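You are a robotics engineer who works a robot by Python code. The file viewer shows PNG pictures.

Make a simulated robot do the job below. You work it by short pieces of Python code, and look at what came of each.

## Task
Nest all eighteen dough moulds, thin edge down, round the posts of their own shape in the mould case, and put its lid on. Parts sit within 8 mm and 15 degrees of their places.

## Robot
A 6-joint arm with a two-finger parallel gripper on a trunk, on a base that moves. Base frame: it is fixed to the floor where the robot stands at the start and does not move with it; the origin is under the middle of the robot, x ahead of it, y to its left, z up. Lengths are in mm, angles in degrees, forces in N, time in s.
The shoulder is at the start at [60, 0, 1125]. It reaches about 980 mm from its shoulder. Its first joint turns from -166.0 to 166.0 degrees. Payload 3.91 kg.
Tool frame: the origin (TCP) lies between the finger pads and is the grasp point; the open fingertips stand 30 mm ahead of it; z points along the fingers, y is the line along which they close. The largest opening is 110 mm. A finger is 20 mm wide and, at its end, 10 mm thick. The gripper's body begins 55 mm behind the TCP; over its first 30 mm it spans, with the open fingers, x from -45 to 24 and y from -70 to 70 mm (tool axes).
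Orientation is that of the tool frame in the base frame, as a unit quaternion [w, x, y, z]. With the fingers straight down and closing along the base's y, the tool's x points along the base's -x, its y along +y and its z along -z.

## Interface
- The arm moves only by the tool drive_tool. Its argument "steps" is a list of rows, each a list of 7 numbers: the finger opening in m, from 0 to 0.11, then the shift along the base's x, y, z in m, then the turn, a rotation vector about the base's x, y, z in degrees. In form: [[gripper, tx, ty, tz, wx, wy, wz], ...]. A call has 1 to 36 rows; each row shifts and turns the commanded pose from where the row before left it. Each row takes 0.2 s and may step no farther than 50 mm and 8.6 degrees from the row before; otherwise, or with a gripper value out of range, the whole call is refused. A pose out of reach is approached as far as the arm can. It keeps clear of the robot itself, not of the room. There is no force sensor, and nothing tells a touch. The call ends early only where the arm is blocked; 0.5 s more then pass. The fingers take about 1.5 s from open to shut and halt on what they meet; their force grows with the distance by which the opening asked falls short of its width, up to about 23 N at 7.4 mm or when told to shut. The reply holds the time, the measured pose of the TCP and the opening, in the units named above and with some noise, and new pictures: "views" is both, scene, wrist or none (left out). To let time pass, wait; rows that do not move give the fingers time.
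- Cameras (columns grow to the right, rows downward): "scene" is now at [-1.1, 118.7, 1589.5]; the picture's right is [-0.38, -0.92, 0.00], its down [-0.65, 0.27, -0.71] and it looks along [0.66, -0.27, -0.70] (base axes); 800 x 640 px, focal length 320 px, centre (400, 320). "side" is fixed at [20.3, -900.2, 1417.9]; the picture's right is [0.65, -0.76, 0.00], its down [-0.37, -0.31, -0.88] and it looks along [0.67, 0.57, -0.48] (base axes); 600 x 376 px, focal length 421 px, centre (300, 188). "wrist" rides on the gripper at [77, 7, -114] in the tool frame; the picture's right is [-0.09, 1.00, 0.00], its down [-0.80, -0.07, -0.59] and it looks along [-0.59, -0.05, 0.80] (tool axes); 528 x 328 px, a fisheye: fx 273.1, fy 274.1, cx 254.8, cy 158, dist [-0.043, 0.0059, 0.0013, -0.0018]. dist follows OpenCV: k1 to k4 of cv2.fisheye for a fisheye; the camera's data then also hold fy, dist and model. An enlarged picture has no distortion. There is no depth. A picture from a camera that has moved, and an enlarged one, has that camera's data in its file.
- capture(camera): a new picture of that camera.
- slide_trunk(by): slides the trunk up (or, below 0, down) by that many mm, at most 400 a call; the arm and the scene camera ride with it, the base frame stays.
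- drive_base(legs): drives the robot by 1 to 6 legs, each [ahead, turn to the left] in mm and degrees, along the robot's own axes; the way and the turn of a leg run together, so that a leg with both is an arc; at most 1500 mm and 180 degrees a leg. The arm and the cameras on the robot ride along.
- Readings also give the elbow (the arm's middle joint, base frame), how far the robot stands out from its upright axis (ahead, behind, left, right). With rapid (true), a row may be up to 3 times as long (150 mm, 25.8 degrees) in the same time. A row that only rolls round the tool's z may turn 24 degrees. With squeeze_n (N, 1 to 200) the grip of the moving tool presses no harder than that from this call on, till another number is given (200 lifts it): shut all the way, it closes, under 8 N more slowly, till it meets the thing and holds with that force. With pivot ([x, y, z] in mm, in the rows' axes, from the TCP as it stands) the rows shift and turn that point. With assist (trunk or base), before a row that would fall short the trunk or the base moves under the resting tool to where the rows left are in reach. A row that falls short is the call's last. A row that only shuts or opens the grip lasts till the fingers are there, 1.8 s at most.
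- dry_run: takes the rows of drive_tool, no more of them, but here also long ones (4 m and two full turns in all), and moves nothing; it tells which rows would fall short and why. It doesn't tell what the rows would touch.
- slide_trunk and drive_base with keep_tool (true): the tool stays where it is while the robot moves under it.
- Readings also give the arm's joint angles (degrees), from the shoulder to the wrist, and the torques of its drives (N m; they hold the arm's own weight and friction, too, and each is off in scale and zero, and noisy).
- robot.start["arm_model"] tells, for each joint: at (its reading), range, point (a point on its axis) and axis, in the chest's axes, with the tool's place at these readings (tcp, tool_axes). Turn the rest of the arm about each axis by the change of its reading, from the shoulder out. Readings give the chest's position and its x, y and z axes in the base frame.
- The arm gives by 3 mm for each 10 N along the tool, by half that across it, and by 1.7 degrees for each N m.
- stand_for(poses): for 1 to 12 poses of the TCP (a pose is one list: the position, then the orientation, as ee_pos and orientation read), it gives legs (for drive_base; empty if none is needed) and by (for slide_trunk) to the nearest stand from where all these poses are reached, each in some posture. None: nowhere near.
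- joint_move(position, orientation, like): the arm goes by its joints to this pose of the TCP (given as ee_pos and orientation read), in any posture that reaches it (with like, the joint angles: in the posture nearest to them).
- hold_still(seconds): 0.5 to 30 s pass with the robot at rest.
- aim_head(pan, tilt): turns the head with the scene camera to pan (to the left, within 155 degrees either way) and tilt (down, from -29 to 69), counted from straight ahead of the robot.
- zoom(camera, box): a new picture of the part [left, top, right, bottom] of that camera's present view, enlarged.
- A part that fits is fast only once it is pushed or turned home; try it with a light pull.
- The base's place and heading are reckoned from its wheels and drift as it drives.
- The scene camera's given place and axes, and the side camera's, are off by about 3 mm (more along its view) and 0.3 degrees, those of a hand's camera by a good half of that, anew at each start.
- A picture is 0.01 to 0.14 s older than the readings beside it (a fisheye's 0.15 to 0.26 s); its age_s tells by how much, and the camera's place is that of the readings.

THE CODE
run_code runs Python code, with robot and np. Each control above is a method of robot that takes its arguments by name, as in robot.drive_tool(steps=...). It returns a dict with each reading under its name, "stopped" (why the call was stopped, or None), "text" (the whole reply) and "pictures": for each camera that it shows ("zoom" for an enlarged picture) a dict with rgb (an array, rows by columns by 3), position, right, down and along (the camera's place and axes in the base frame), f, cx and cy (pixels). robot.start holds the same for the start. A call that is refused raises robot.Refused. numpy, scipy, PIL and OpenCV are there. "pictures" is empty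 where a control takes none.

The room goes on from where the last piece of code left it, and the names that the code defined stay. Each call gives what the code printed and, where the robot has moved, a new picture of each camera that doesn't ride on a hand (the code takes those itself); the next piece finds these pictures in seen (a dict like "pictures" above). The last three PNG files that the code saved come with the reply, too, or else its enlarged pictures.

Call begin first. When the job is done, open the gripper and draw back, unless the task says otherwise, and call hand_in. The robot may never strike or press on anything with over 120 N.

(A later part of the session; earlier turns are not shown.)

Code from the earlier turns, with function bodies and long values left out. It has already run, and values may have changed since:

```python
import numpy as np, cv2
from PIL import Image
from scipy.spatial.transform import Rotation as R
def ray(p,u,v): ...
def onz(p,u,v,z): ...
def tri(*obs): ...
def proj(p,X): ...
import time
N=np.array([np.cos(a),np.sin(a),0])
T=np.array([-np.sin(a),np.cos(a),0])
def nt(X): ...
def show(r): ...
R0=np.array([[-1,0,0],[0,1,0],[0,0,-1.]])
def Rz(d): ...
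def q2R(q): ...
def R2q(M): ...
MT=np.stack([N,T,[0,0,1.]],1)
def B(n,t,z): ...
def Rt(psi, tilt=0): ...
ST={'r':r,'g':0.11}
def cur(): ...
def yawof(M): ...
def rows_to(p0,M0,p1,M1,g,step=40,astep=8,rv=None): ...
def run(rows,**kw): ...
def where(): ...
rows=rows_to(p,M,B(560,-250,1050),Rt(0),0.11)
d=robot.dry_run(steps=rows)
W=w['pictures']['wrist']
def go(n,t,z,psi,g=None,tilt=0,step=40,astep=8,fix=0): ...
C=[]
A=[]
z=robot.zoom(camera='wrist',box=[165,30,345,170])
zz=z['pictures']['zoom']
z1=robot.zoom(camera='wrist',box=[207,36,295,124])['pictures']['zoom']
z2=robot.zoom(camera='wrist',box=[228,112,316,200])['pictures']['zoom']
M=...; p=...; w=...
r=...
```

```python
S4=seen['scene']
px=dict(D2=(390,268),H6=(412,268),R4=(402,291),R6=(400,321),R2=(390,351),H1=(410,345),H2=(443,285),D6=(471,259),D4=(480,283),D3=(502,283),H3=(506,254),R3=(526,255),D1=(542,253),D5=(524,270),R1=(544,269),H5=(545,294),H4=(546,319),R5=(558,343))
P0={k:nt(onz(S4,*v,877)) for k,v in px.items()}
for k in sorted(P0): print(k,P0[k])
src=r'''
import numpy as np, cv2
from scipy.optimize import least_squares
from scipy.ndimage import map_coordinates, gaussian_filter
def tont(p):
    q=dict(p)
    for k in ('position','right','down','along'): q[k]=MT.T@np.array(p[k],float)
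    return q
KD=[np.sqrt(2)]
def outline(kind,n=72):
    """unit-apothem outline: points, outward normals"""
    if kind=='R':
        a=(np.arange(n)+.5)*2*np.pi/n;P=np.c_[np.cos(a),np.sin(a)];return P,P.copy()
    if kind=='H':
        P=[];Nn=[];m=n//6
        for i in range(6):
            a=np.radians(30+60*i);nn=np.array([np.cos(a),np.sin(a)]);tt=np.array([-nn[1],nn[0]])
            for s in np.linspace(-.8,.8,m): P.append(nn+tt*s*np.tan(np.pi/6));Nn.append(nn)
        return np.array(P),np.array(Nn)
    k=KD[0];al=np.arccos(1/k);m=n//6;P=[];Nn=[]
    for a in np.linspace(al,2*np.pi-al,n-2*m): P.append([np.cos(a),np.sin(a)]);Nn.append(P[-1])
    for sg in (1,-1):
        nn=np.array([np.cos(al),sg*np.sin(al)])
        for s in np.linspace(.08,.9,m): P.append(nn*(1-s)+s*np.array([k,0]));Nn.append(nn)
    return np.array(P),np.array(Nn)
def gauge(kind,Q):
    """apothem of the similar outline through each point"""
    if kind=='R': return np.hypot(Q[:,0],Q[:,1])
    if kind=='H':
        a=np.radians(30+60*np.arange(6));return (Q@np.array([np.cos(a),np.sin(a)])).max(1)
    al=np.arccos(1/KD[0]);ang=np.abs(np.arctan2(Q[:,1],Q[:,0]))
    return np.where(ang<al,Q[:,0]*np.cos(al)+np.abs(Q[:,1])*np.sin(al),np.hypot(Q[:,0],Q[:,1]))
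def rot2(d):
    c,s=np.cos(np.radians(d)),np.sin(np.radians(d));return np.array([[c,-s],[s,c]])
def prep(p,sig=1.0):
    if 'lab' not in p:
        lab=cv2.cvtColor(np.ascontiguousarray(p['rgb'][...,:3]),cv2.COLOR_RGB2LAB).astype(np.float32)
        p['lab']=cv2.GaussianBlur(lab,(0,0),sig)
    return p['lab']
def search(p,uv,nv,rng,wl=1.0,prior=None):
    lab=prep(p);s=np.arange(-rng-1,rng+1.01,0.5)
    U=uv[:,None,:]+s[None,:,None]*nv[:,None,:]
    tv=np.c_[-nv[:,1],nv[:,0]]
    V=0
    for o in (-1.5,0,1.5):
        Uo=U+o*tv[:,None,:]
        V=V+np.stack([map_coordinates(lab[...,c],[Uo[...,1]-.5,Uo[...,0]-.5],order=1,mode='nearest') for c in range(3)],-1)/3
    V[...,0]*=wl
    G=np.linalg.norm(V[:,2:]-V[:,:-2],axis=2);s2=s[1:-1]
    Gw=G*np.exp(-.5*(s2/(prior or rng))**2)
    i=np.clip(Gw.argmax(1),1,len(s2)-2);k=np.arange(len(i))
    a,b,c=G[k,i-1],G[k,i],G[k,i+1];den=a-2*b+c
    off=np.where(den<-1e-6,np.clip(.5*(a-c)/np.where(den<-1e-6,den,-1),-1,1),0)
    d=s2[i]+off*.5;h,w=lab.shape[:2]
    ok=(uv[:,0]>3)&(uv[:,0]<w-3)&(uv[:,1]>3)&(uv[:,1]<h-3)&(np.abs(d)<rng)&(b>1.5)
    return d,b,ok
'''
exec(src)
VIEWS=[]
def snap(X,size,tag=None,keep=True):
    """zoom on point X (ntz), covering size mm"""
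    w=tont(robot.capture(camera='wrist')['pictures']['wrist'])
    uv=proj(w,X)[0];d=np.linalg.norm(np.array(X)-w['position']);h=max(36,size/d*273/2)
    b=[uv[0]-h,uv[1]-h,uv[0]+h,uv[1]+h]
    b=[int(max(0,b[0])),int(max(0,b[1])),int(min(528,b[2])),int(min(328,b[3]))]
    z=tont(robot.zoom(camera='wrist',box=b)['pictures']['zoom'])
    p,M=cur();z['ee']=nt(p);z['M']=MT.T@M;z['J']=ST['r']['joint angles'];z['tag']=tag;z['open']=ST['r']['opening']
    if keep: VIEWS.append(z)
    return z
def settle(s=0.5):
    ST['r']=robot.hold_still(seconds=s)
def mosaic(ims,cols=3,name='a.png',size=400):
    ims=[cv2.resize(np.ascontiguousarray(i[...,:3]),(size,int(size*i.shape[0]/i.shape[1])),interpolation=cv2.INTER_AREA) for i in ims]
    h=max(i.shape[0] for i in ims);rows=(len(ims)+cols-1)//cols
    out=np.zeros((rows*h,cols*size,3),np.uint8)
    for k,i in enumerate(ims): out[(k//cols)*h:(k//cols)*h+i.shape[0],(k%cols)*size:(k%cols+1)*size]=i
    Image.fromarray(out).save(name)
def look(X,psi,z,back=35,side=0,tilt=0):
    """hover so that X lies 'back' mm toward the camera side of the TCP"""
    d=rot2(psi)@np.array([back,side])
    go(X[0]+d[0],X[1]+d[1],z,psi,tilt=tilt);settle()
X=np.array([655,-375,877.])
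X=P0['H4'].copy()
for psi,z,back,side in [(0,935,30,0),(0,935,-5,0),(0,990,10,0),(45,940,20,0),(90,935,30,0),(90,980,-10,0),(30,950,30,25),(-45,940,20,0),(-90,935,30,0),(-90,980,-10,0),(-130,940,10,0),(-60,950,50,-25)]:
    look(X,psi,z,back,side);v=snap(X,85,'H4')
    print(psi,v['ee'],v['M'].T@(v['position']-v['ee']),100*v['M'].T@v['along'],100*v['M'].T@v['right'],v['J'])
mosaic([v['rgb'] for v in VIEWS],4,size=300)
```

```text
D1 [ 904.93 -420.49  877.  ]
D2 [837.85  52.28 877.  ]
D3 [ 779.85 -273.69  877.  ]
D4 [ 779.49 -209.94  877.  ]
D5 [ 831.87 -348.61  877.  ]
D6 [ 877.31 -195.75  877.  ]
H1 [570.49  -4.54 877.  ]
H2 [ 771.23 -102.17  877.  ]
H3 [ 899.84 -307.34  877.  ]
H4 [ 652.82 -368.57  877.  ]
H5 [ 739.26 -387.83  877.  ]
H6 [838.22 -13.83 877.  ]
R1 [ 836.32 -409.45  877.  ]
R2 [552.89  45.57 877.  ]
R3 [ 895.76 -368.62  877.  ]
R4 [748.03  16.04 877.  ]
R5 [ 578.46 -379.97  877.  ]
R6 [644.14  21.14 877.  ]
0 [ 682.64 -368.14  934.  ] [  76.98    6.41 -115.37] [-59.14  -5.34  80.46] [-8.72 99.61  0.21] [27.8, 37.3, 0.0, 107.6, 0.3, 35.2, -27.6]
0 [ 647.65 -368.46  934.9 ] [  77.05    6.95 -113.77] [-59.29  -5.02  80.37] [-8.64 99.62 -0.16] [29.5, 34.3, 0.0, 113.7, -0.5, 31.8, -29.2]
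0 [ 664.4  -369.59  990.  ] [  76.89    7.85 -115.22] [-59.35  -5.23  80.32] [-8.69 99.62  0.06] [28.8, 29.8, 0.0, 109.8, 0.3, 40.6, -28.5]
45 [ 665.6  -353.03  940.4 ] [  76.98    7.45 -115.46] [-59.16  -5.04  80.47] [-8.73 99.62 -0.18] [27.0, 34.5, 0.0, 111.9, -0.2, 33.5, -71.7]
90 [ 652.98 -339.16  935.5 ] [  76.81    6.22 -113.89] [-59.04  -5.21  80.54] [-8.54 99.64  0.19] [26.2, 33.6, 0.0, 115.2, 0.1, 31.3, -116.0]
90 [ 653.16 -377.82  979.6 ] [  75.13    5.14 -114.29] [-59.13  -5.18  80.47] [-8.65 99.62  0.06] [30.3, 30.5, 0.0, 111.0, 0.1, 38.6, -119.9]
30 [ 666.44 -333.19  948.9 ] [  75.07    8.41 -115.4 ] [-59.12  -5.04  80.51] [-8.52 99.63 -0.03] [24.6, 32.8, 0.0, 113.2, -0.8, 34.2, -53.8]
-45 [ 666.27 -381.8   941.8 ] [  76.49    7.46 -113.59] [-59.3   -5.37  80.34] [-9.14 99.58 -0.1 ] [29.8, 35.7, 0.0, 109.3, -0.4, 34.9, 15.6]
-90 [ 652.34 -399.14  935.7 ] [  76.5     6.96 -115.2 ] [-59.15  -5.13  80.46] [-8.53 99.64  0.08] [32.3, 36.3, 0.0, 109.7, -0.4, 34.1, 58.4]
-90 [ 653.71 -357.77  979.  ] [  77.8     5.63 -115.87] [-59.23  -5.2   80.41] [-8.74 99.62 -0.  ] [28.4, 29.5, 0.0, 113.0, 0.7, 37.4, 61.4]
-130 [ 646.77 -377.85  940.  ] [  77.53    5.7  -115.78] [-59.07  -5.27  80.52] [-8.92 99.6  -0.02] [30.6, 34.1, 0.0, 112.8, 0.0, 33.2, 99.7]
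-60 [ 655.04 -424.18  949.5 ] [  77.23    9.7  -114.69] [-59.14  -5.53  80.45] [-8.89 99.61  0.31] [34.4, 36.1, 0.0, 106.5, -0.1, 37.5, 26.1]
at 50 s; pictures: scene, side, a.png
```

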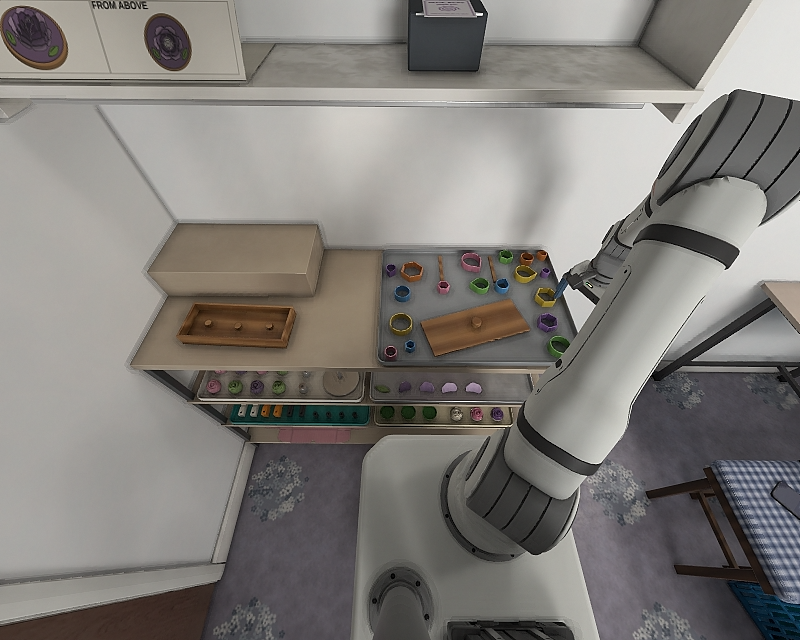

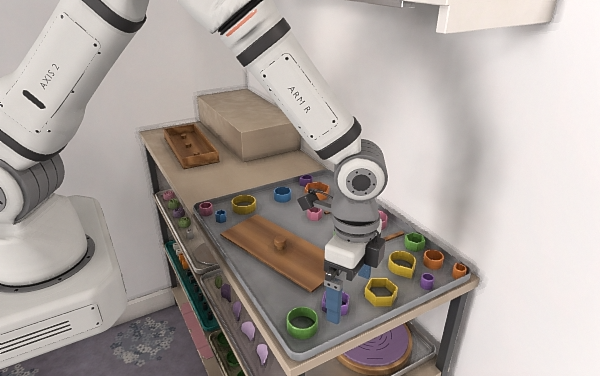

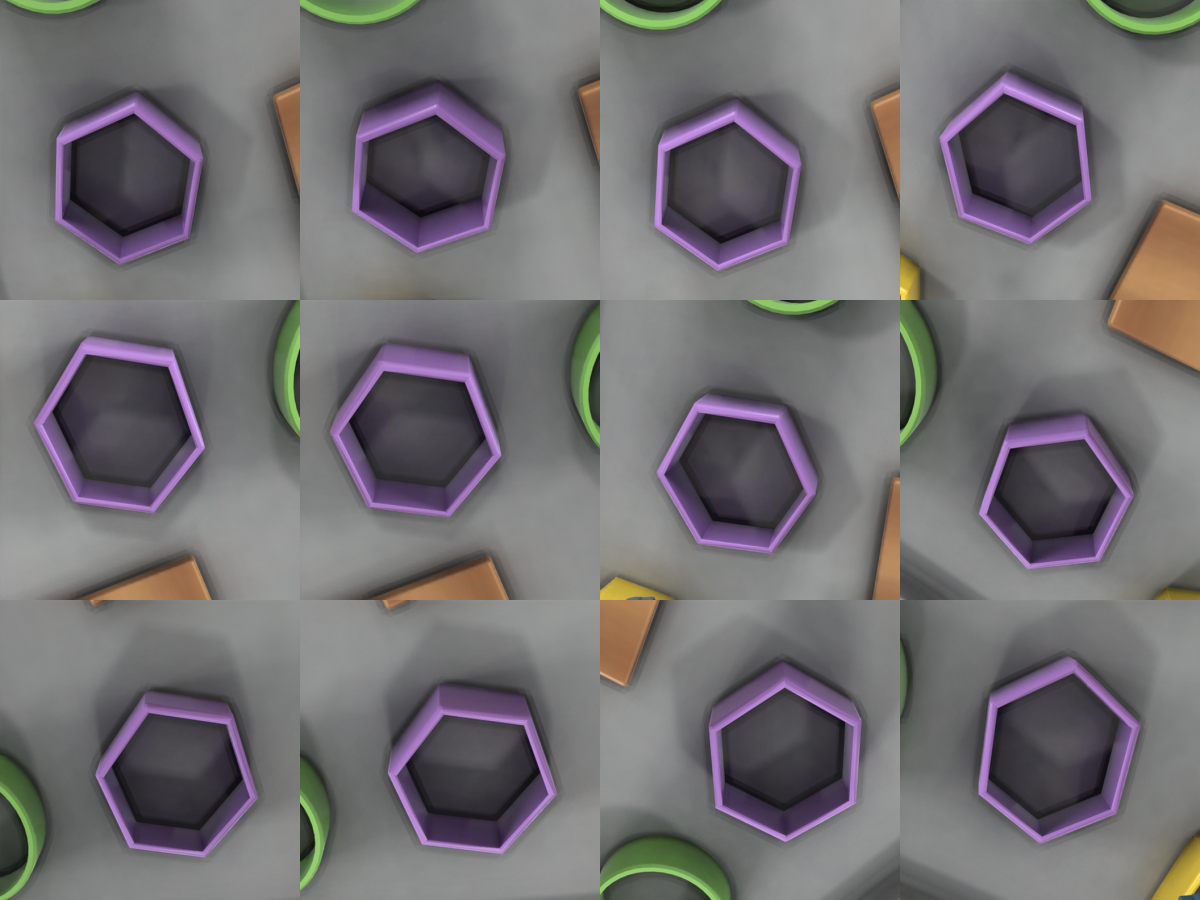

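```python
src2=r'''
from scipy.optimize import minimize
def poly(kind,n=60):
    if kind=='R':
        a=np.arange(n)*2*np.pi/n;return np.c_[np.cos(a),np.sin(a)]
    if kind=='H':
        a=np.radians(60*np.arange(6));return np.c_[np.cos(a),np.sin(a)]/np.cos(np.pi/6)
    al=np.arccos(1/KD[0]);a=np.linspace(al,2*np.pi-al,n);return np.vstack([np.c_[np.cos(a),np.sin(a)],[[KD[0],0]]])
def ring3(m,U,r,z):
    Q=(U*r)@rot2(m['th']).T
    X=np.c_[Q+[m['x'],m['y']],np.full(len(Q),float(z))]
    if 'sx' in m:  # small tilt about the top centre
        L=X-[m['x'],m['y'],m['z']]
        X=L@R.from_rotvec([m['sx'],m['sy'],0],degrees=True).as_matrix().T+[m['x'],m['y'],m['z']]
    return X
def sil(p,m,sc=0.5):
    h,w=p['rgb'].shape[:2];U=poly(m['k'])
    def f(r,z):
        im=np.zeros((int(h*sc),int(w*sc)),np.uint8)
        return im,np.round((proj(p,ring3(m,U,r,z))*sc-.5)*16).astype(np.int32)
    im,a=f(m['ro'],m['z']);_,b=f(m['ro'],m['z']-m['h'])
    cv2.fillConvexPoly(im,cv2.convexHull(np.vstack([a,b])),255,cv2.LINE_AA,4)
    i1,c=f(m['ri'],m['z']);i2,d=f(m['ri']+.7,m['z']-m['h'])
    cv2.fillPoly(i1,[c],255,cv2.LINE_AA,4);cv2.fillPoly(i2,[d],255,cv2.LINE_AA,4)
    return im/255.*(1-np.minimum(i1,i2)/255.)
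HUE=dict(purple=139,pink=170,orange=13,blue=102,green=52,yellow=25)
COL=dict(R1='purple',R2='pink',R3='orange',R4='blue',R5='green',R6='yellow',H1='blue',H2='pink',H3='green',H4='purple',H5='yellow',H6='orange',D1='orange',D2='purple',D3='blue',D4='green',D5='yellow',D6='pink')
def cmask(p,col,sc=0.5):
    im=cv2.resize(np.ascontiguousarray(p['rgb'][...,:3]),None,fx=sc,fy=sc,interpolation=cv2.INTER_AREA)
    hsv=cv2.cvtColor(im,cv2.COLOR_RGB2HSV).astype(int)
    dh=np.abs((hsv[...,0]-HUE[col]+90)%180-90)
    tol=dict(orange=6,yellow=7).get(col,14);smin=dict(orange=125,yellow=110,pink=60,purple=65).get(col,80)
    return ((dh<=tol)&(hsv[...,1]>smin)&(hsv[...,2]>45)).astype(np.float32)
def coarse(ps,m,col,ths=None,free_r=False):
    ms=[cv2.GaussianBlur(cmask(p,col),(0,0),1.2) for p in ps]
    def mk(v):
        q=dict(m,x=v[0],y=v[1],th=v[2]*4)
        if free_r: q['ro']=v[3];q['ri']=v[3]-(m['ro']-m['ri'])
        return q
    def cost(v):
        q=mk(v);c=0
        for p,k in zip(ps,ms):
            s=sil(p,q)[:k.shape[0],:k.shape[1]];k=k[:s.shape[0],:s.shape[1]];c-=((s*k).sum()/(s.sum()+k.sum()-(s*k).sum()+1e-9))
        return c/len(ps)
    if ths is None: ths=dict(R=[0],H=[0,20,40],D=range(0,360,45))[m['k']]
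    # start from the mask's centroid
    p=ps[0];k=(ms[0]>.5).astype(np.uint8);n,lb,st,ce=cv2.connectedComponentsWithStats(k)
    uv=proj(p,[m['x'],m['y'],m['z']])[0]*.5
    c=[(np.hypot(*(np.array([s[0]+s[2]/2,s[1]+s[3]/2])-uv)),s) for s in st[1:] if s[4]>150]
    x0=[m['x'],m['y']]
    if c:
        s=min(c,key=lambda a:a[0])[1];x0=onz(p,2*(s[0]+s[2]/2),2*(s[1]+s[3]/2),m['z']-m['h']/2)[:2]
    best=None
    for th in ths:
        v0=np.array([x0[0],x0[1],th/4]+([m['ro']] if free_r else []))
        o=minimize(cost,v0,method='Nelder-Mead',options=dict(initial_simplex=np.vstack([v0,v0+2*np.eye(len(v0))]),xatol=.05,fatol=1e-3,maxfev=200))
        if best is None or o.fun<best.fun: best=o
    return mk(best.x),-best.fun
def edges(p,m,use='IOB'):
    """visible model edge samples: list of (type, unit pts, unit normals)"""
    U,Nn=outline(m['k']);out=[]
    cam=rot2(-m['th'])@(p['position'][:2]-[m['x'],m['y']]);cz=p['position'][2]
    def facing(r):
        d=cam-U*r;return (d*Nn).sum(1)/np.linalg.norm(np.c_[d,np.full(len(d),cz-m['z'])],axis=1)
    fo=facing(m['ro']);fi=facing(m['ri'])
    if 'I' in use: out.append(('I',U,Nn))
    if 'i' in use: s=fi>0.0;out.append(('I',U[s],Nn[s]))
    if 'O' in use: s=fo<-0.0;out.append(('O',U[s],Nn[s]))
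    if 'B' in use: s=fo>0.12;out.append(('B',U[s],Nn[s]))
    if 'N' in use: s=fo>0.12;out.append(('N',U[s],Nn[s]))
    if 'C' in use:
        Q=U*m['ri'];f=m['h']/(cz-m['z']+m['h']);s=(fi<-.12)&(gauge(m['k'],Q+(cam-Q)*f)<m['ri']-.7);out.append(('C',U[s],Nn[s]))
    return [o for o in out if len(o[1])]
def epts(m,ty,U):
    if ty=='I': return ring3(m,U,m['ri'],m['z'])
    if ty in 'ON': return ring3(m,U,m['ro'],m['z']-m.get('ch',.5))
    if ty=='B': return ring3(m,U,m.get('rb',m['ro']+m.get('dob',0)),m['z']-m['h'])
    if ty=='C': return ring3(m,U,m['ri']+m.get('dib',0),m['z']-m['h'])
def measure(p,m,use,rng,occ=None):
    obs=[]
    for ty,U,Nn in edges(p,m,use):
        X=epts(m,ty,U);uv=proj(p,X);tv=proj(p,epts(m,ty,U+1e-3*np.c_[-Nn[:,1],Nn[:,0]]))-uv
        tv/=np.linalg.norm(tv,axis=1)[:,None];nv=np.c_[tv[:,1],-tv[:,0]]
        d,g,ok=search(p,uv,nv,rng*p['f']/np.linalg.norm(X.mean(0)-p['position']))
        if occ is not None: ok&=~occ(p,X,ty)
        obs.append((ty,U[ok],uv[ok]+d[ok,None]*nv[ok],nv[ok]))
    return obs
def resid(p,m,obs):
    sc=np.linalg.norm(np.array([m['x'],m['y'],m['z']])-p['position'])/p['f']
    return np.concatenate([((proj(p,epts(m,ty,U))-uv)*nv).sum(1)*sc for ty,U,uv,nv in obs if len(U)]+[np.zeros(0)])
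def fit(ps,m,free=('x','y','th'),use='IOB',rngs=(1.2,.8,.6),occ=None):
    m=dict(m);free=[f for f in free if not(f=='th' and m['k']=='R')]
    for rg in rngs:
        O=[measure(p,m,use,rg,occ) for p in ps]
        def f(v):
            q=dict(m,**dict(zip(free,v)));return np.concatenate([resid(p,q,o) for p,o in zip(ps,O)])
        s=least_squares(f,[m[k] for k in free],loss='soft_l1',f_scale=.12)
        m.update({k:float(v) for k,v in zip(free,s.x)})
    m['res']=float(np.median(np.abs(s.fun)));m['n']=len(s.fun)
    return m
def draw(p,ms,use='IOBC',im=None,col=(255,0,0)):
    im=np.ascontiguousarray(p['rgb'][...,:3]).copy() if im is None else im
    for m in ms:
        for ty,U,Nn in edges(p,m,use):
            for u,v in proj(p,epts(m,ty,U)): cv2.circle(im,(int((u-.5)*16),int((v-.5)*16)),18,col,-1,cv2.LINE_AA,4)
    return im
def fm(m): return ' '.join('%s=%s'%(k,('%.2f'%v if isinstance(v,float) else v)) for k,v in m.items())
'''
exec(src2)
m0=dict(k='H',x=653.,y=-368.,z=877.,th=0.,ro=22.,ri=19.6,h=25.)
t0=time.time();FV=[]
for v in VIEWS:
    m,iou=coarse([v],m0,'purple',free_r=True)
    m=fit([v],m,free=('x','y','th','ro','ri','h'));FV.append(m);print('%.2f'%iou,fm(m))
print(time.time()-t0)
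mosaic([draw(v,[m]) for v,m in zip(VIEWS,FV)][:6],3,size=450)
```

```text
0.75 k=H x=661.23 y=-377.93 z=877.00 th=47.16 ro=22.71 ri=20.37 h=19.28 res=0.04 n=144
0.80 k=H x=660.69 y=-376.95 z=877.00 th=-12.94 ro=22.43 ri=20.15 h=21.69 res=0.06 n=144
0.74 k=H x=662.21 y=-377.85 z=877.00 th=47.14 ro=22.66 ri=20.33 h=19.19 res=0.03 n=144
0.75 k=H x=660.82 y=-376.76 z=877.00 th=47.12 ro=22.69 ri=20.35 h=19.32 res=0.02 n=120
0.76 k=H x=661.68 y=-376.88 z=877.00 th=-12.84 ro=22.50 ri=20.14 h=25.00 res=0.04 n=120
0.78 k=H x=662.79 y=-374.73 z=877.00 th=47.13 ro=22.56 ri=20.27 h=21.83 res=0.03 n=120
0.74 k=H x=661.86 y=-375.60 z=877.00 th=-12.81 ro=22.64 ri=20.31 h=19.26 res=0.04 n=144
0.76 k=H x=661.48 y=-377.44 z=877.00 th=47.02 ro=22.57 ri=20.30 h=19.52 res=0.03 n=120
0.73 k=H x=659.81 y=-378.05 z=877.00 th=47.11 ro=22.83 ri=20.49 h=21.18 res=0.05 n=132
0.80 k=H x=659.13 y=-376.76 z=877.00 th=-12.87 ro=22.68 ri=20.44 h=22.50 res=0.03 n=132
0.78 k=H x=659.91 y=-376.31 z=877.00 th=47.07 ro=22.73 ri=20.43 h=21.68 res=0.05 n=144
0.70 k=H x=661.93 y=-377.18 z=877.00 th=-13.01 ro=22.64 ri=20.28 h=25.00 res=0.02 n=120
6.1722869873046875
at 50 s; pictures: a.png
```

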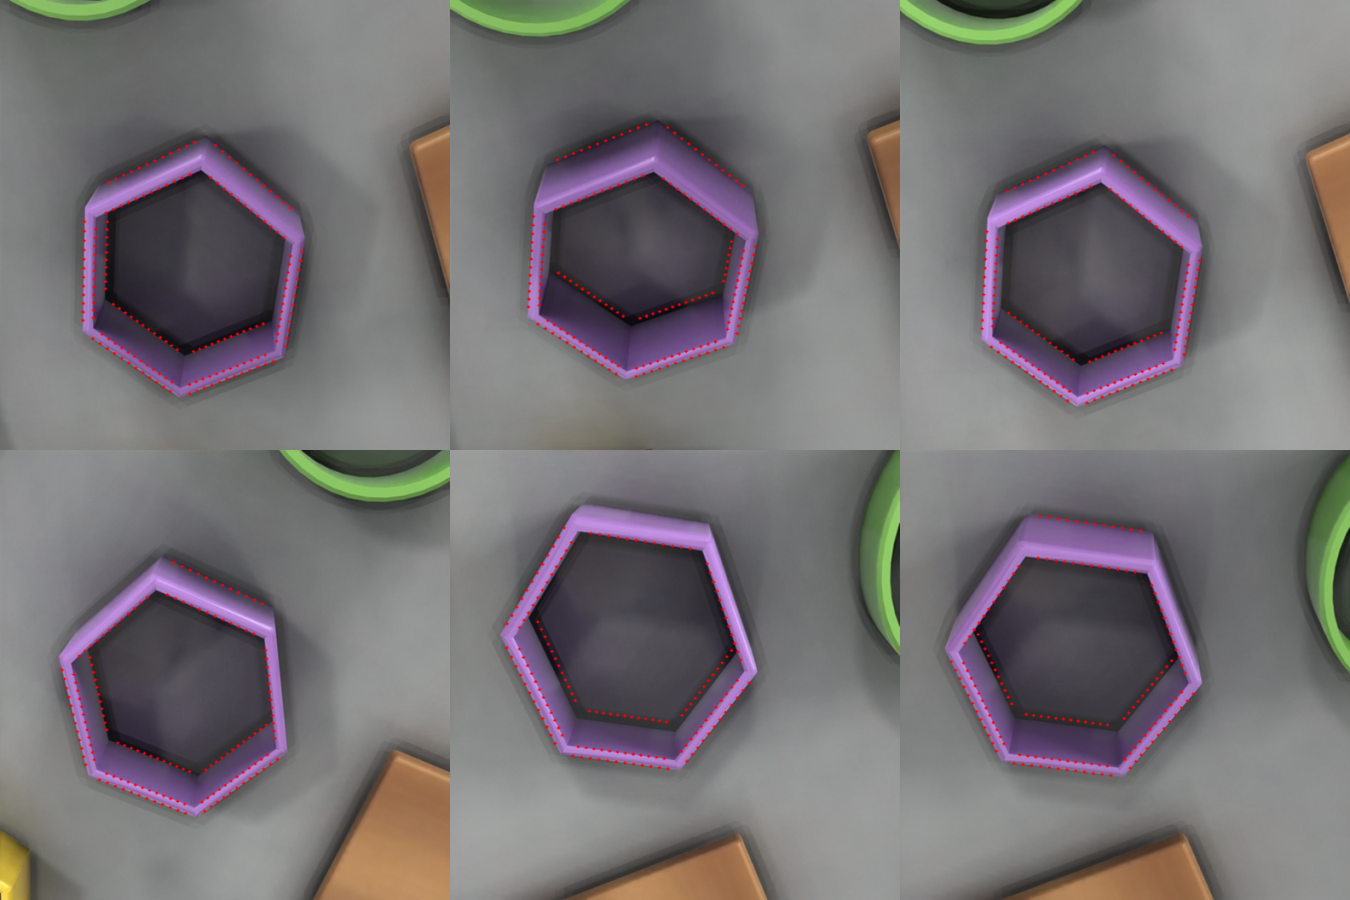

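```python
AM=robot.start['arm_model']
def fk(J):
    Rm=np.eye(3);t=np.zeros(3)
    for i in range(7):
        ax=np.array(AM['axis'][i]);
        if np.linalg.norm(ax)<.5: continue
        Q=R.from_rotvec(ax/np.linalg.norm(ax)*(J[i]-AM['at'][i]),degrees=True).as_matrix();c=np.array(AM['point'][i])
        t=t+Rm@(c-Q@c);Rm=Rm@Q
    return Rm@np.array(AM['tcp'])+t, Rm@np.array(AM['tool_axes']).T
CH=np.array(ST['r']['chest axes']).T;CP=np.array(ST['r']['chest position'])
rel=[];
for v,m in zip(VIEWS,FV):
    q=fit([v],dict(m,ro=22.63,ri=20.3),free=('x','y','z','th'),use='IO')
    rel.append(np.array([q['x'],q['y'],q['z']])-v['position'])
    f,Mf=fk(v['J']);v['fk']=nt(CH@f+CP)
    print(np.array([q['x'],q['y'],q['z']]),'fk-ee',v['fk']-v['ee'])
rel=np.array(rel)
cmd=[]
for psi,z,back,side in [(0,935,30,0),(0,935,-5,0),(0,990,10,0),(45,940,20,0),(90,935,30,0),(90,980,-10,0),(30,950,30,25),(-45,940,20,0),(-90,935,30,0),(-90,980,-10,0),(-130,940,10,0),(-60,950,50,-25)]:
    d=rot2(psi)@np.array([back,side]);cmd.append([P0['H4'][0]+d[0],P0['H4'][1]+d[1],z])
cmd=np.array(cmd);Ms=np.array([v['M'] for v in VIEWS]);c0=np.array([76.7,7,-114.8])
srcs=dict(cam=np.array([v['position']-v['M']@c0 for v in VIEWS]),ee=np.array([v['ee'] for v in VIEWS]),fk=np.array([v['fk'] for v in VIEWS]),cmd=cmd)
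srcs['avg']=(srcs['cam']+srcs['ee'])/2
for k,E in srcs.items():
    def f(x): return (E+Ms@(c0+[x[3],x[4],0])+rel-x[:3]).ravel()
    s=least_squares(f,np.zeros(5));print(k,s.x,s.fun.reshape(-1,3).std(0))
    print(s.fun.reshape(-1,3).T)
```

```text
[ 661.03 -377.89  877.6 ] fk-ee [-0.21 -1.43 -0.4 ]
[ 661.41 -377.08  875.61] fk-ee [ 0.31 -1.18 -0.21]
[ 662.1  -377.83  877.33] fk-ee [-0.48 -0.09  0.34]
[ 660.68 -376.82  877.47] fk-ee [ 0.44 -1.39 -0.13]
[ 661.79 -376.59  875.8 ] fk-ee [ 0.34 -0.78 -0.86]
[ 662.82 -374.57  876.53] fk-ee [ 0.38 -1.53 -0.88]
[ 661.84 -375.61  877.04] fk-ee [ 0.44 -0.24  0.54]
[ 661.5  -377.46  876.89] fk-ee [-0.18 -0.86 -1.14]
[ 659.8  -377.54  878.56] fk-ee [ 0.28 -1.2  -2.02]
[ 659.13 -376.2   878.18] fk-ee [-0.1  -1.53 -0.71]
[ 660.14 -376.01  877.97] fk-ee [ 0.01 -0.81  0.01]
[ 661.95 -377.2   876.93] fk-ee [ 0.61  0.16 -0.26]
cam [ 661.   -376.3   877.16    0.61    0.87] [0.76 0.67 0.86]
[[-0.58 -0.21  0.49 -1.37 -0.09  0.95 -0.13  0.68 -0.33 -1.    0.2   1.4 ]
 [-0.71  0.09 -0.65 -0.34 -0.9   1.12  1.14 -0.11 -0.63  0.71  0.21  0.07]
 [ 0.44 -1.56  0.18  0.31 -1.36 -0.63 -0.11 -0.27  1.39  1.03  0.8  -0.22]]
ee [ 660.72 -377.15  877.08    0.66    0.47] [0.47 0.54 0.5 ]
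[[-0.06  0.38  0.91 -0.32 -0.19 -0.24 -0.39  0.17 -0.4   0.26  0.66 -0.77]
 [ 0.33  0.6  -1.04  0.07  0.01  0.35 -0.42  0.31  0.46  0.51 -0.12 -1.04]
 [-0.05 -0.45 -0.17 -0.28 -0.37 -0.04 -0.62  1.02  1.07  0.04 -0.1  -0.04]]
fk [ 660.92 -378.06  876.6     0.56    0.48] [0.29 0.23 0.4 ]
[[-0.37  0.59  0.33 -0.01 -0.06 -0.06 -0.06 -0.14 -0.31 -0.03  0.41 -0.3 ]
 [-0.18  0.34 -0.21 -0.33  0.24 -0.17  0.31  0.3   0.08 -0.21 -0.1  -0.05]
 [ 0.02 -0.19  0.64  0.07 -0.76 -0.45  0.4   0.36 -0.47 -0.19  0.39  0.18]]
cmd [ 660.78 -377.07  877.14    0.66    0.58] [0.59 0.82 0.62]
[[ 0.07  0.5  -0.72  0.91 -0.51 -0.74 -0.64  0.88  0.13 -0.58  0.31  0.4 ]
 [-0.08  0.5  -0.   -1.33  0.52 -0.49  0.86 -0.61  0.95 -0.38  1.34 -1.27]
 [ 0.89 -0.41 -0.23 -0.74 -0.93  0.3   0.42 -0.84  0.31  0.98 -0.15  0.4 ]]
avg [ 660.86 -376.73  877.12    0.63    0.67] [0.43 0.45 0.59]
[[-0.32  0.09  0.7  -0.85 -0.14  0.36 -0.26  0.42 -0.36 -0.37  0.43  0.31]
 [-0.19  0.34 -0.85 -0.13 -0.44  0.73  0.36  0.1  -0.08  0.61  0.04 -0.48]
 [ 0.19 -1.01  0.    0.01 -0.87 -0.34 -0.36  0.37  1.23  0.54  0.35 -0.13]]
at 50 s; pictures: none, as the robot has not moved
```

```python
LOG=[]  # (station, J, ee, M) pairs
STN=[0]
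for v in VIEWS: LOG.append((0,np.array(v['J']),v['ee'],v['M'],v['position'],np.stack([v['right'],v['down'],v['along']],1)))
def settle(n=2):
    Js=[]
    for i in range(n):
        r=robot.hold_still(seconds=0.5);Js.append(r['joint angles'])
    r=dict(r);r['joint angles']=list(np.mean(Js,0));ST['r']=r
    w=tont(robot.capture(camera='wrist')['pictures']['wrist']);p,M=cur()
    LOG.append((STN[0],np.array(r['joint angles']),nt(p),MT.T@M,w['position'],np.stack([w['right'],w['down'],w['along']],1)))
    ST['w']=w
SV={}
order=['R5','H5','R1','D5','D1','R3','H3','D6','D3','D4','H2','H6','D2','R4','R6','H1','R2']
for k in order:
    X=P0[k]+[7,-6 if P0[k][1]<-200 else 0,0];SV[k]=[]
    if X[0]>860: go(870,X[1]+(15 if k=='D1' else 0),945,0,tilt=-15)
    elif X[0]>800: go(X[0]+5,X[1],945,0,tilt=-5)
    else: go(X[0]+10,X[1],945,0)
    settle()
    SV[k].append(snap(X,{'1':65,'2':70,'3':80,'4':90,'5':100,'6':110}[k[1]],k))
    if k in('D1','D6'): Image.fromarray(ST['w']['rgb']).save('w_%s.png'%k);WW=ST['w'];where()
mosaic([SV[k][0]['rgb'] for k in sorted(SV)],6,size=260)
```

```text
ntz [ 871.58 -411.71  944.7 ] yaw 0.1 toolz [ 0.26  0.   -0.97] open 110.3 J [np.float64(25.6), np.float64(52.3), np.float64(0.0), np.float64(75.4), np.float64(10.2), np.float64(39.0), np.float64(-32.6)] elbow [ 530.86 -277.03 1339.3 ]
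ntz [ 870.82 -194.24  944.2 ] yaw -0.0 toolz [ 0.26 -0.   -0.97] open 110.3 J [np.float64(6.4), np.float64(45.1), np.float64(0.0), np.float64(90.5), np.float64(2.8), np.float64(29.6), np.float64(-8.149999999999999)] elbow [ 529.88 -163.66 1379.3 ]
at 86 s; pictures: scene, side, w_D1.png, w_D6.png, a.png
```

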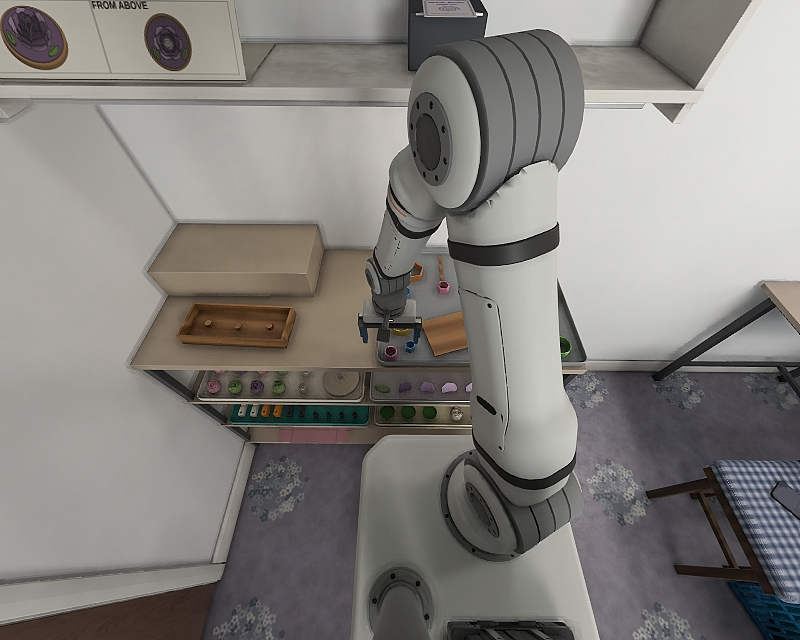

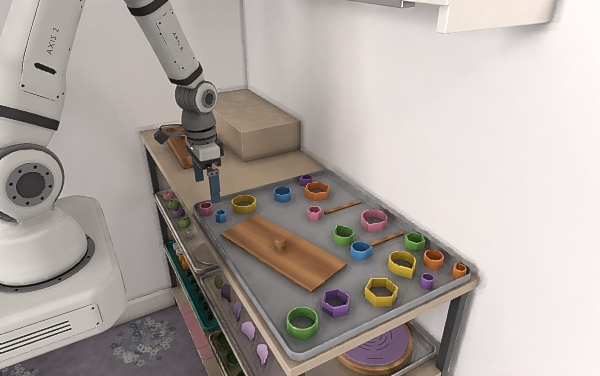

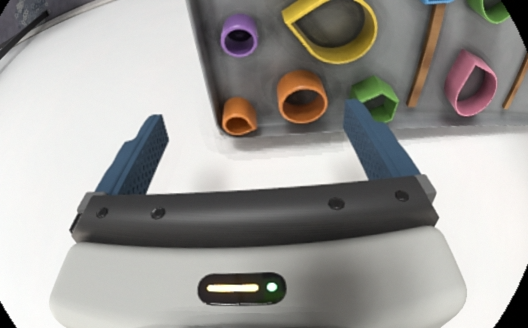

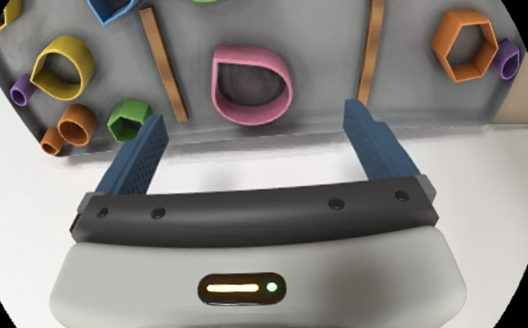

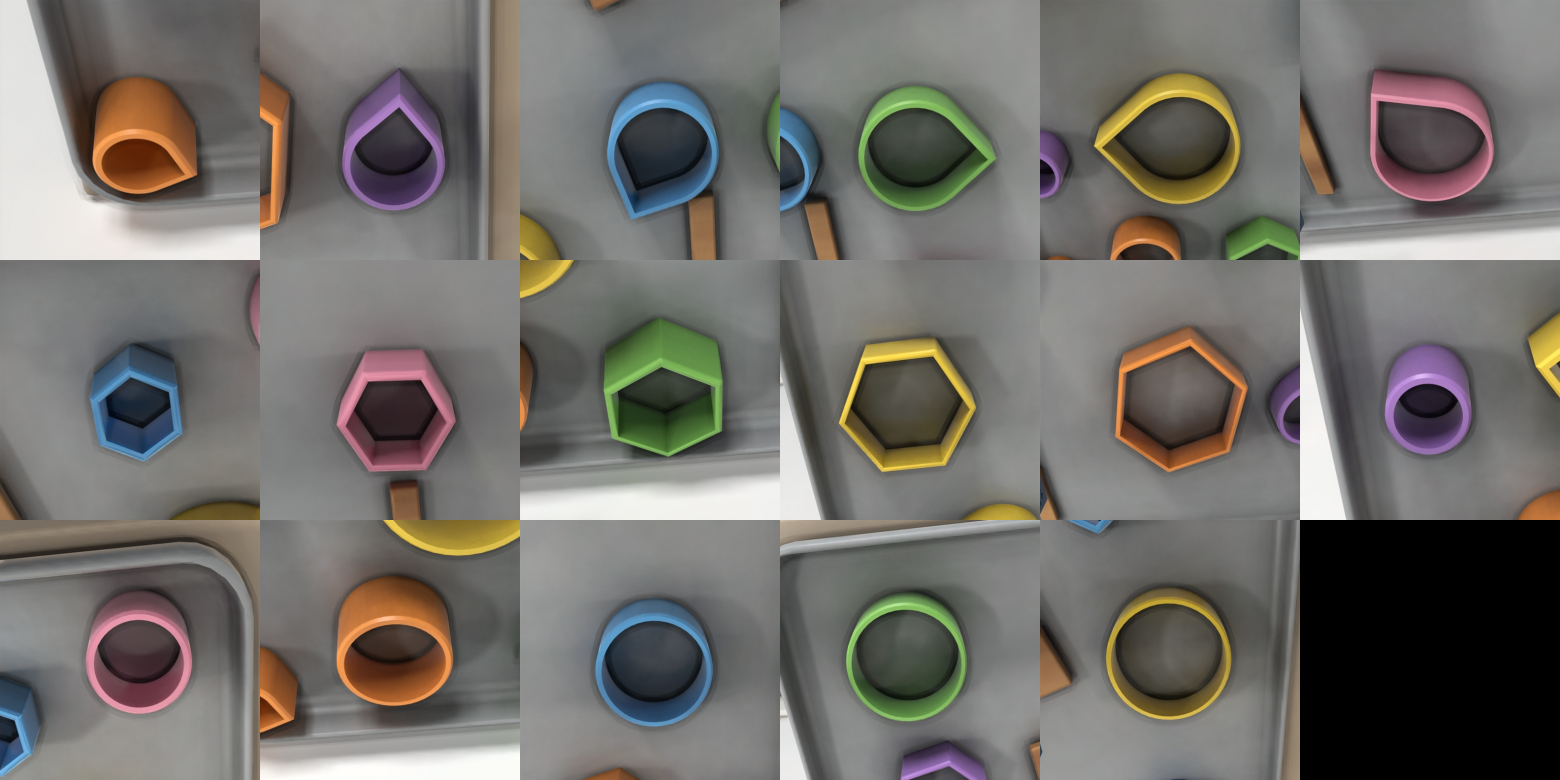

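```python
src3=r'''
AX=[np.array(a,float) for a in AM['axis']];PT=[np.array(a,float) for a in AM['point']];IDX=[0,1,3,4,5,6]
def fk2(J,th):
    Rm=np.eye(3);t=np.zeros(3)
    for j,i in enumerate(IDX):
        ax=AX[i]+th[18+3*j:21+3*j]/1000;ax=ax/np.linalg.norm(ax);c=PT[i]+th[3*j:3*j+3]
        Q=cv2.Rodrigues(ax*np.radians(J[i]-AM['at'][i]))[0]
        t=t+Rm@(c-Q@c);Rm=Rm@Q
    return Rm@(np.array(AM['tcp'])+th[36:39])+t, Rm@np.array(AM['tool_axes']).T@cv2.Rodrigues(th[39:42]/1000)[0]
def ortho(M):
    u,s,v=np.linalg.svd(M);return u@v
KIN=dict(th=np.zeros(42),c=np.array([76.7,7,-114.8]),Rc=None,st={})
def newstation(s):
    r=ST['r'];KIN['st'][s]=dict(p0=nt(np.array(r['chest position'])),R0=ortho(MT.T@np.array(r['chest axes']).T),d=np.zeros(6));STN[0]=s
def tcp_fk(J,s=None,th=None,d=None):
    S=KIN['st'][STN[0] if s is None else s];th=KIN['th'] if th is None else th;d=S['d'] if d is None else d
    f,M=fk2(J,th);Q=cv2.Rodrigues(d[3:]/1000)[0]@S['R0']
    return S['p0']+d[:3]+Q@f,Q@M
def lg(M): return cv2.Rodrigues(M)[0].ravel()
def calib(only_station=None):
    L=[l for l in LOG if only_station is None or l[0]==only_station]
    ss=sorted({l[0] for l in L})
    if KIN['Rc'] is None: KIN['Rc']=ortho(np.mean([l[3].T@l[5] for l in L],0))
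    def un(x):
        if only_station is not None: return KIN['th'],KIN['c'],KIN['Rc'],{only_station:x}
        return x[:42],KIN['c']+x[42:45],KIN['Rc']@cv2.Rodrigues(x[45:48]/1000)[0],{s:x[48+6*i:54+6*i] for i,s in enumerate(ss)}
    def f(x,raw=False):
        th,c,Rc,D=un(x);o=[]
        for s,J,ee,M,cp,cM in L:
            p,Q=tcp_fk(J,s,th,D[s])
            o.append(np.r_[(p-ee),(p+Q@c-cp),lg(Q@M.T)*1000,lg(Q@Rc@cM.T)*1000])
        o=np.array(o)
        if raw: return o
        pri=[D[s]/[1.5,1.5,1.5,1,1,2] for s in ss]
        if only_station is None: pri+=[th[:18]/3,th[18:36]/2,th[36:39]/3,th[39:42]/3]
        return np.concatenate([(o/np.repeat([.6,.8,2,2.5],3)).ravel()]+pri)
    x0=KIN['st'][only_station]['d'] if only_station is not None else np.r_[KIN['th'],np.zeros(6),np.concatenate([KIN['st'][s]['d'] for s in ss])]
    s=least_squares(f,x0,max_nfev=8);o=f(s.x,True);th,c,Rc,D=un(s.x)
    KIN.update(th=th,c=c,Rc=Rc)
    for k in D: KIN['st'][k]['d']=D[k]
    return o.std(0)
HE=dict(dc=np.zeros(3),dr=np.zeros(3))
def best(v):
    """best TCP pose for a view"""
    p,Q=tcp_fk(v['J'],v.get('stn',0));return .78*p+.22*v['ee'],Q
def setcam(v,he=None):
    he=he or HE
    if 'raw' not in v: v['raw']={k:v[k] for k in('position','right','down','along')}
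    p,Q=best(v);v['tp']=p;v['tM']=Q;C=Q@KIN['Rc']@cv2.Rodrigues(he['dr']/1000)[0]
    v['position']=p+Q@(KIN['c']+he['dc']);v['right'],v['down'],v['along']=C.T
    return v
'''
exec(src3)
newstation(0)
print(calib());print(KIN['th'],KIN['c'],KIN['st'][0])
for v in VIEWS: v['stn']=0;setcam(v)
MO={}
for k in sorted(P0):
    ps=SV.get(k,VIEWS[:1]);ro=7+4*int(k[1])
    m=dict(k=k[0],x=float(P0[k][0]+7),y=float(P0[k][1]-4),z=877.,th=0.,ro=float(ro),ri=ro-2.3,h=24.)
    m,iou=coarse(ps,m,COL[k],free_r=True)
    m=fit(ps,m,free=('x','y','th','ro','ri'),use='IO');MO[k]=m;print(k,'%.2f'%iou,fm(m))
mosaic([draw(SV[k][0],[MO[k]]) for k in sorted(SV)][:9],3,size=480)
```

```text
[0.53 0.59 0.63 0.68 0.69 0.66 1.49 1.28 1.3  1.19 0.75 1.33]
[-0.06  1.04  0.    0.3  -0.53  1.15  0.21 -0.37  1.12  0.28  1.21 -1.27  0.31 -0.56  0.15 -0.19  0.37  0.   -0.07  0.49 -0.03 -0.33  0.52 -0.54  0.39 -0.59
  0.07  0.34  0.7  -0.61  0.    0.05  0.29 -0.57  0.15 -0.02 -0.14  0.16  0.24 -0.5  -0.02  0.46] [  76.79    7.28 -114.79] {'p0': array([ 164.64, -132.31, 1124.2 ]), 'R0': array([[ 1.  , -0.01,  0.  ],
       [ 0.01,  1.  ,  0.  ],
       [-0.  , -0.  ,  1.  ]]), 'd': array([0.18, 0.33, 0.35, 0.42, 0.2 , 0.48])}
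D1 0.89 k=D x=922.56 y=-428.20 z=877.00 th=67.96 ro=11.75 ri=9.58 h=24.00 res=0.01 n=106
D2 0.76 k=D x=854.12 y=52.95 z=877.00 th=170.30 ro=15.41 ri=13.15 h=24.00 res=0.02 n=106
D3 0.75 k=D x=791.51 y=-276.04 z=877.00 th=329.49 ro=19.04 ri=16.75 h=24.00 res=0.03 n=118
D4 0.82 k=D x=792.23 y=-214.32 z=877.00 th=85.70 ro=22.48 ri=20.26 h=24.00 res=0.02 n=111
D5 0.85 k=D x=841.97 y=-350.84 z=877.00 th=260.48 ro=26.19 ri=23.96 h=24.00 res=0.02 n=113
D6 0.89 k=D x=892.35 y=-196.86 z=877.00 th=212.38 ro=29.83 ri=27.53 h=24.00 res=0.05 n=120
H1 0.75 k=H x=581.38 y=-2.95 z=877.00 th=3.38 ro=11.90 ri=9.58 h=24.00 res=0.02 n=120
H2 0.70 k=H x=784.72 y=-102.48 z=877.00 th=26.36 ro=15.45 ri=13.13 h=24.00 res=0.02 n=108
H3 0.87 k=H x=914.59 y=-309.62 z=877.00 th=-0.89 ro=19.03 ri=16.70 h=24.00 res=0.06 n=120
H4 0.76 k=H x=661.25 y=-377.19 z=877.00 th=47.15 ro=22.65 ri=20.31 h=24.00 res=0.03 n=120
H5 0.74 k=H x=750.40 y=-396.14 z=877.00 th=31.51 ro=26.13 ri=23.74 h=24.00 res=0.04 n=120
H6 0.77 k=H x=847.05 y=-11.23 z=877.00 th=46.41 ro=29.83 ri=27.51 h=24.00 res=0.03 n=120
R1 0.83 k=R x=847.02 y=-417.22 z=877.00 th=5.38 ro=11.81 ri=9.55 h=24.00 res=0.02 n=111
R2 0.73 k=R x=561.29 y=46.17 z=877.00 th=0.92 ro=15.45 ri=13.15 h=24.00 res=0.02 n=113
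R3 0.72 k=R x=905.53 y=-374.26 z=877.00 th=4.60 ro=18.89 ri=16.70 h=24.00 res=0.02 n=111
R4 0.79 k=R x=759.56 y=18.14 z=877.00 th=4.44 ro=22.65 ri=20.36 h=24.00 res=0.03 n=115
R5 0.77 k=R x=585.43 y=-388.48 z=877.00 th=4.27 ro=26.14 ri=23.89 h=24.00 res=0.04 n=117
R6 0.78 k=R x=651.44 y=21.12 z=877.00 th=0.71 ro=29.87 ri=27.55 h=24.00 res=0.03 n=119
at 86 s; pictures: a.png
```

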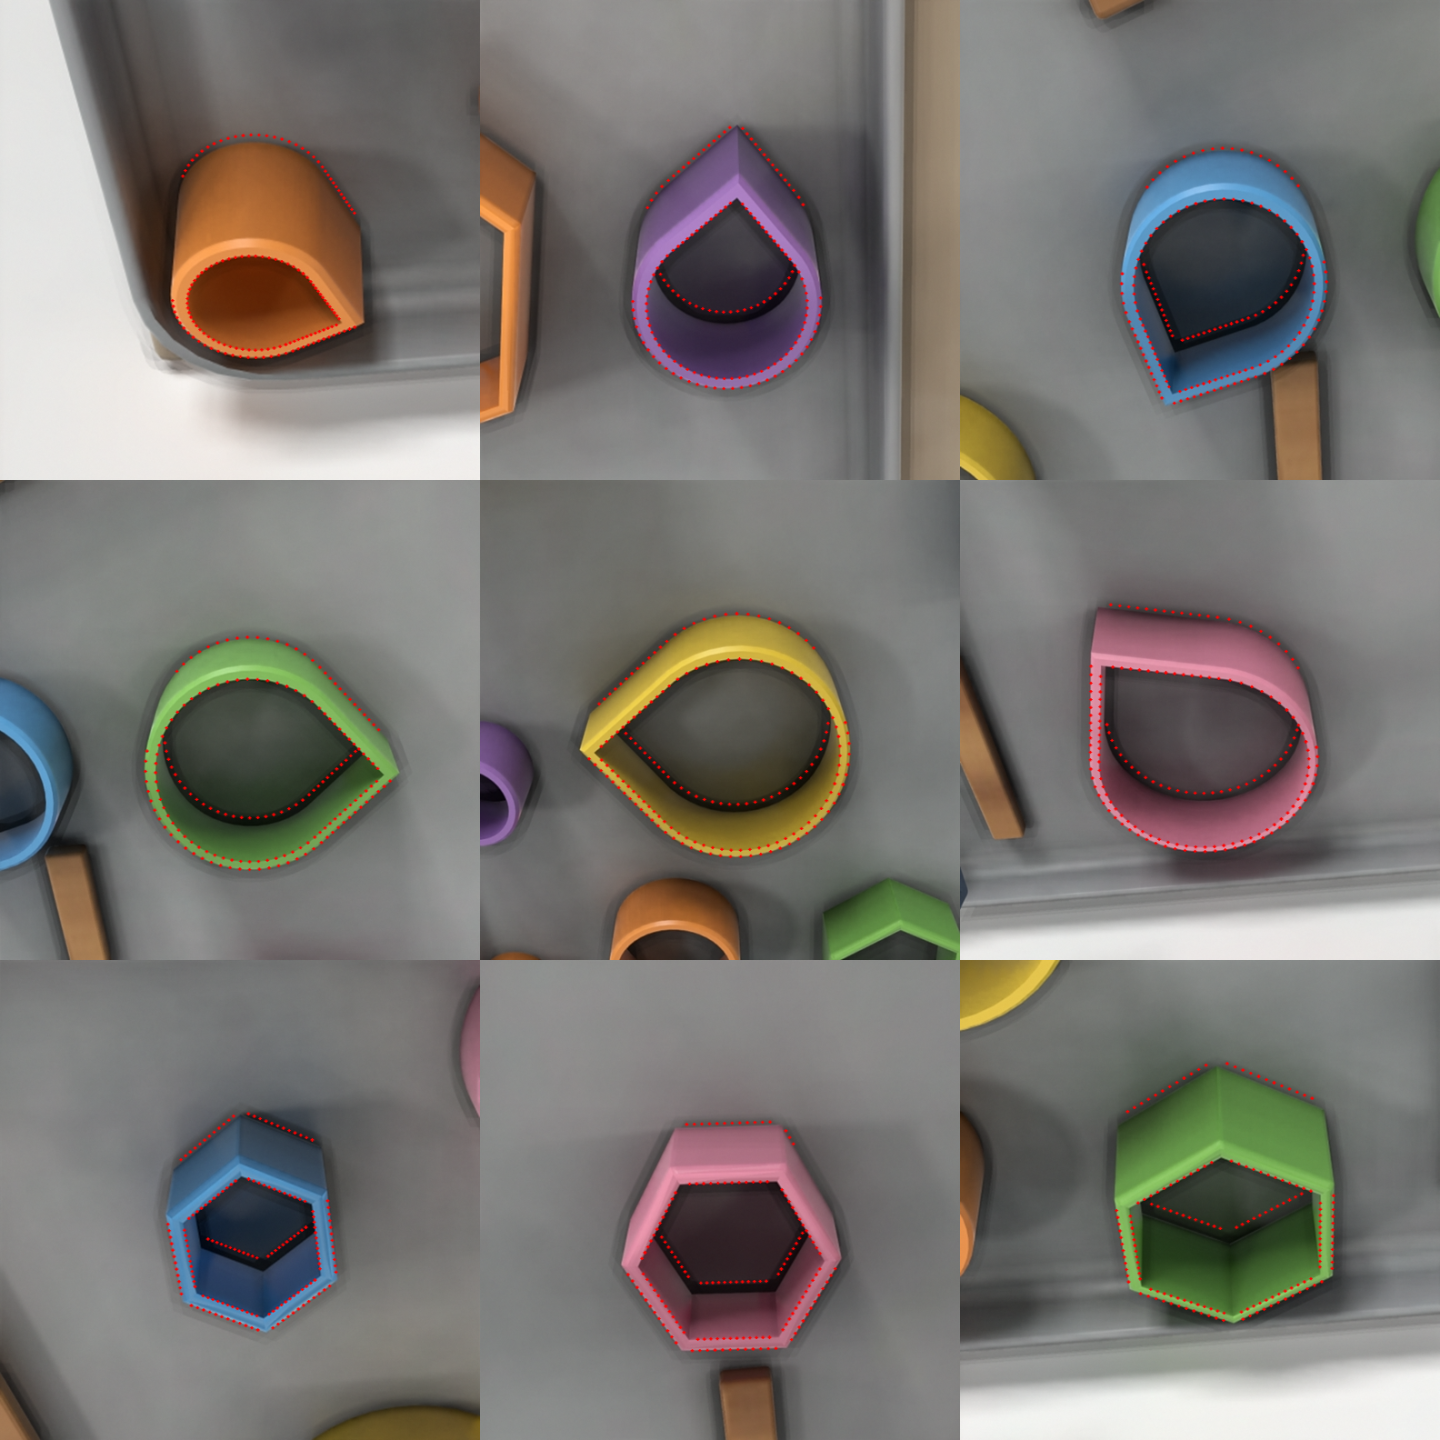

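```python
_snap=snap
def snap(X,size,tag=None,keep=True):
    w=setcam(mkview(ST['w']))
    uv=proj(w,X)[0];d=np.linalg.norm(np.array(X)-w['position']);h=max(36,size/d*273/2)
    b=[uv[0]-h,uv[1]-h,uv[0]+h,uv[1]+h]
    b=[int(max(0,b[0])),int(max(0,b[1])),int(min(528,b[2])),int(min(328,b[3]))]
    z=setcam(mkview(tont(robot.zoom(camera='wrist',box=b)['pictures']['zoom']),tag))
    if keep: VIEWS.append(z)
    return z
def mkview(z,tag=None):
    z=dict(z);p,M=cur();z['ee']=nt(p);z['M']=MT.T@M;z['J']=np.array(ST['r']['joint angles']);z['tag']=tag;z['open']=ST['r']['opening'];z['stn']=STN[0];return z
go(600,150,990,0)
go(680,400,985,0);settle();C1=snap([640,400,880],200,'case');C1h=snap([637,368,875],50,'hp');C1d=snap([640,448,875],50,'dp')
go(640,368,950,0);settle();C2=snap([637,368,875],130,'case');C2h=snap([637,368,875],45,'hp')
go(640,440,950,0);settle();C3=snap([640,448,875],130,'case');C3d=snap([640,448,875],45,'dp');where()
go(640,160,990,0)
go(860,160,960,0,tilt=-15);settle();E1=snap([950,130,855],150,'back')
mosaic([v['rgb'] for v in (C1,C2,C3,C2h,C3d,E1)],3,size=528)
```

```text
ntz [638.69 439.71 948.7 ] yaw -0.1 toolz [ 0.  0. -1.] open 110.3 J [np.float64(-53.7), np.float64(59.1), np.float64(0.0), np.float64(59.55), np.float64(0.0), np.float64(61.0), np.float64(54.1)] elbow [ 441.73  160.86 1300.9 ]
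at 98 s; pictures: scene, side, a.png
```

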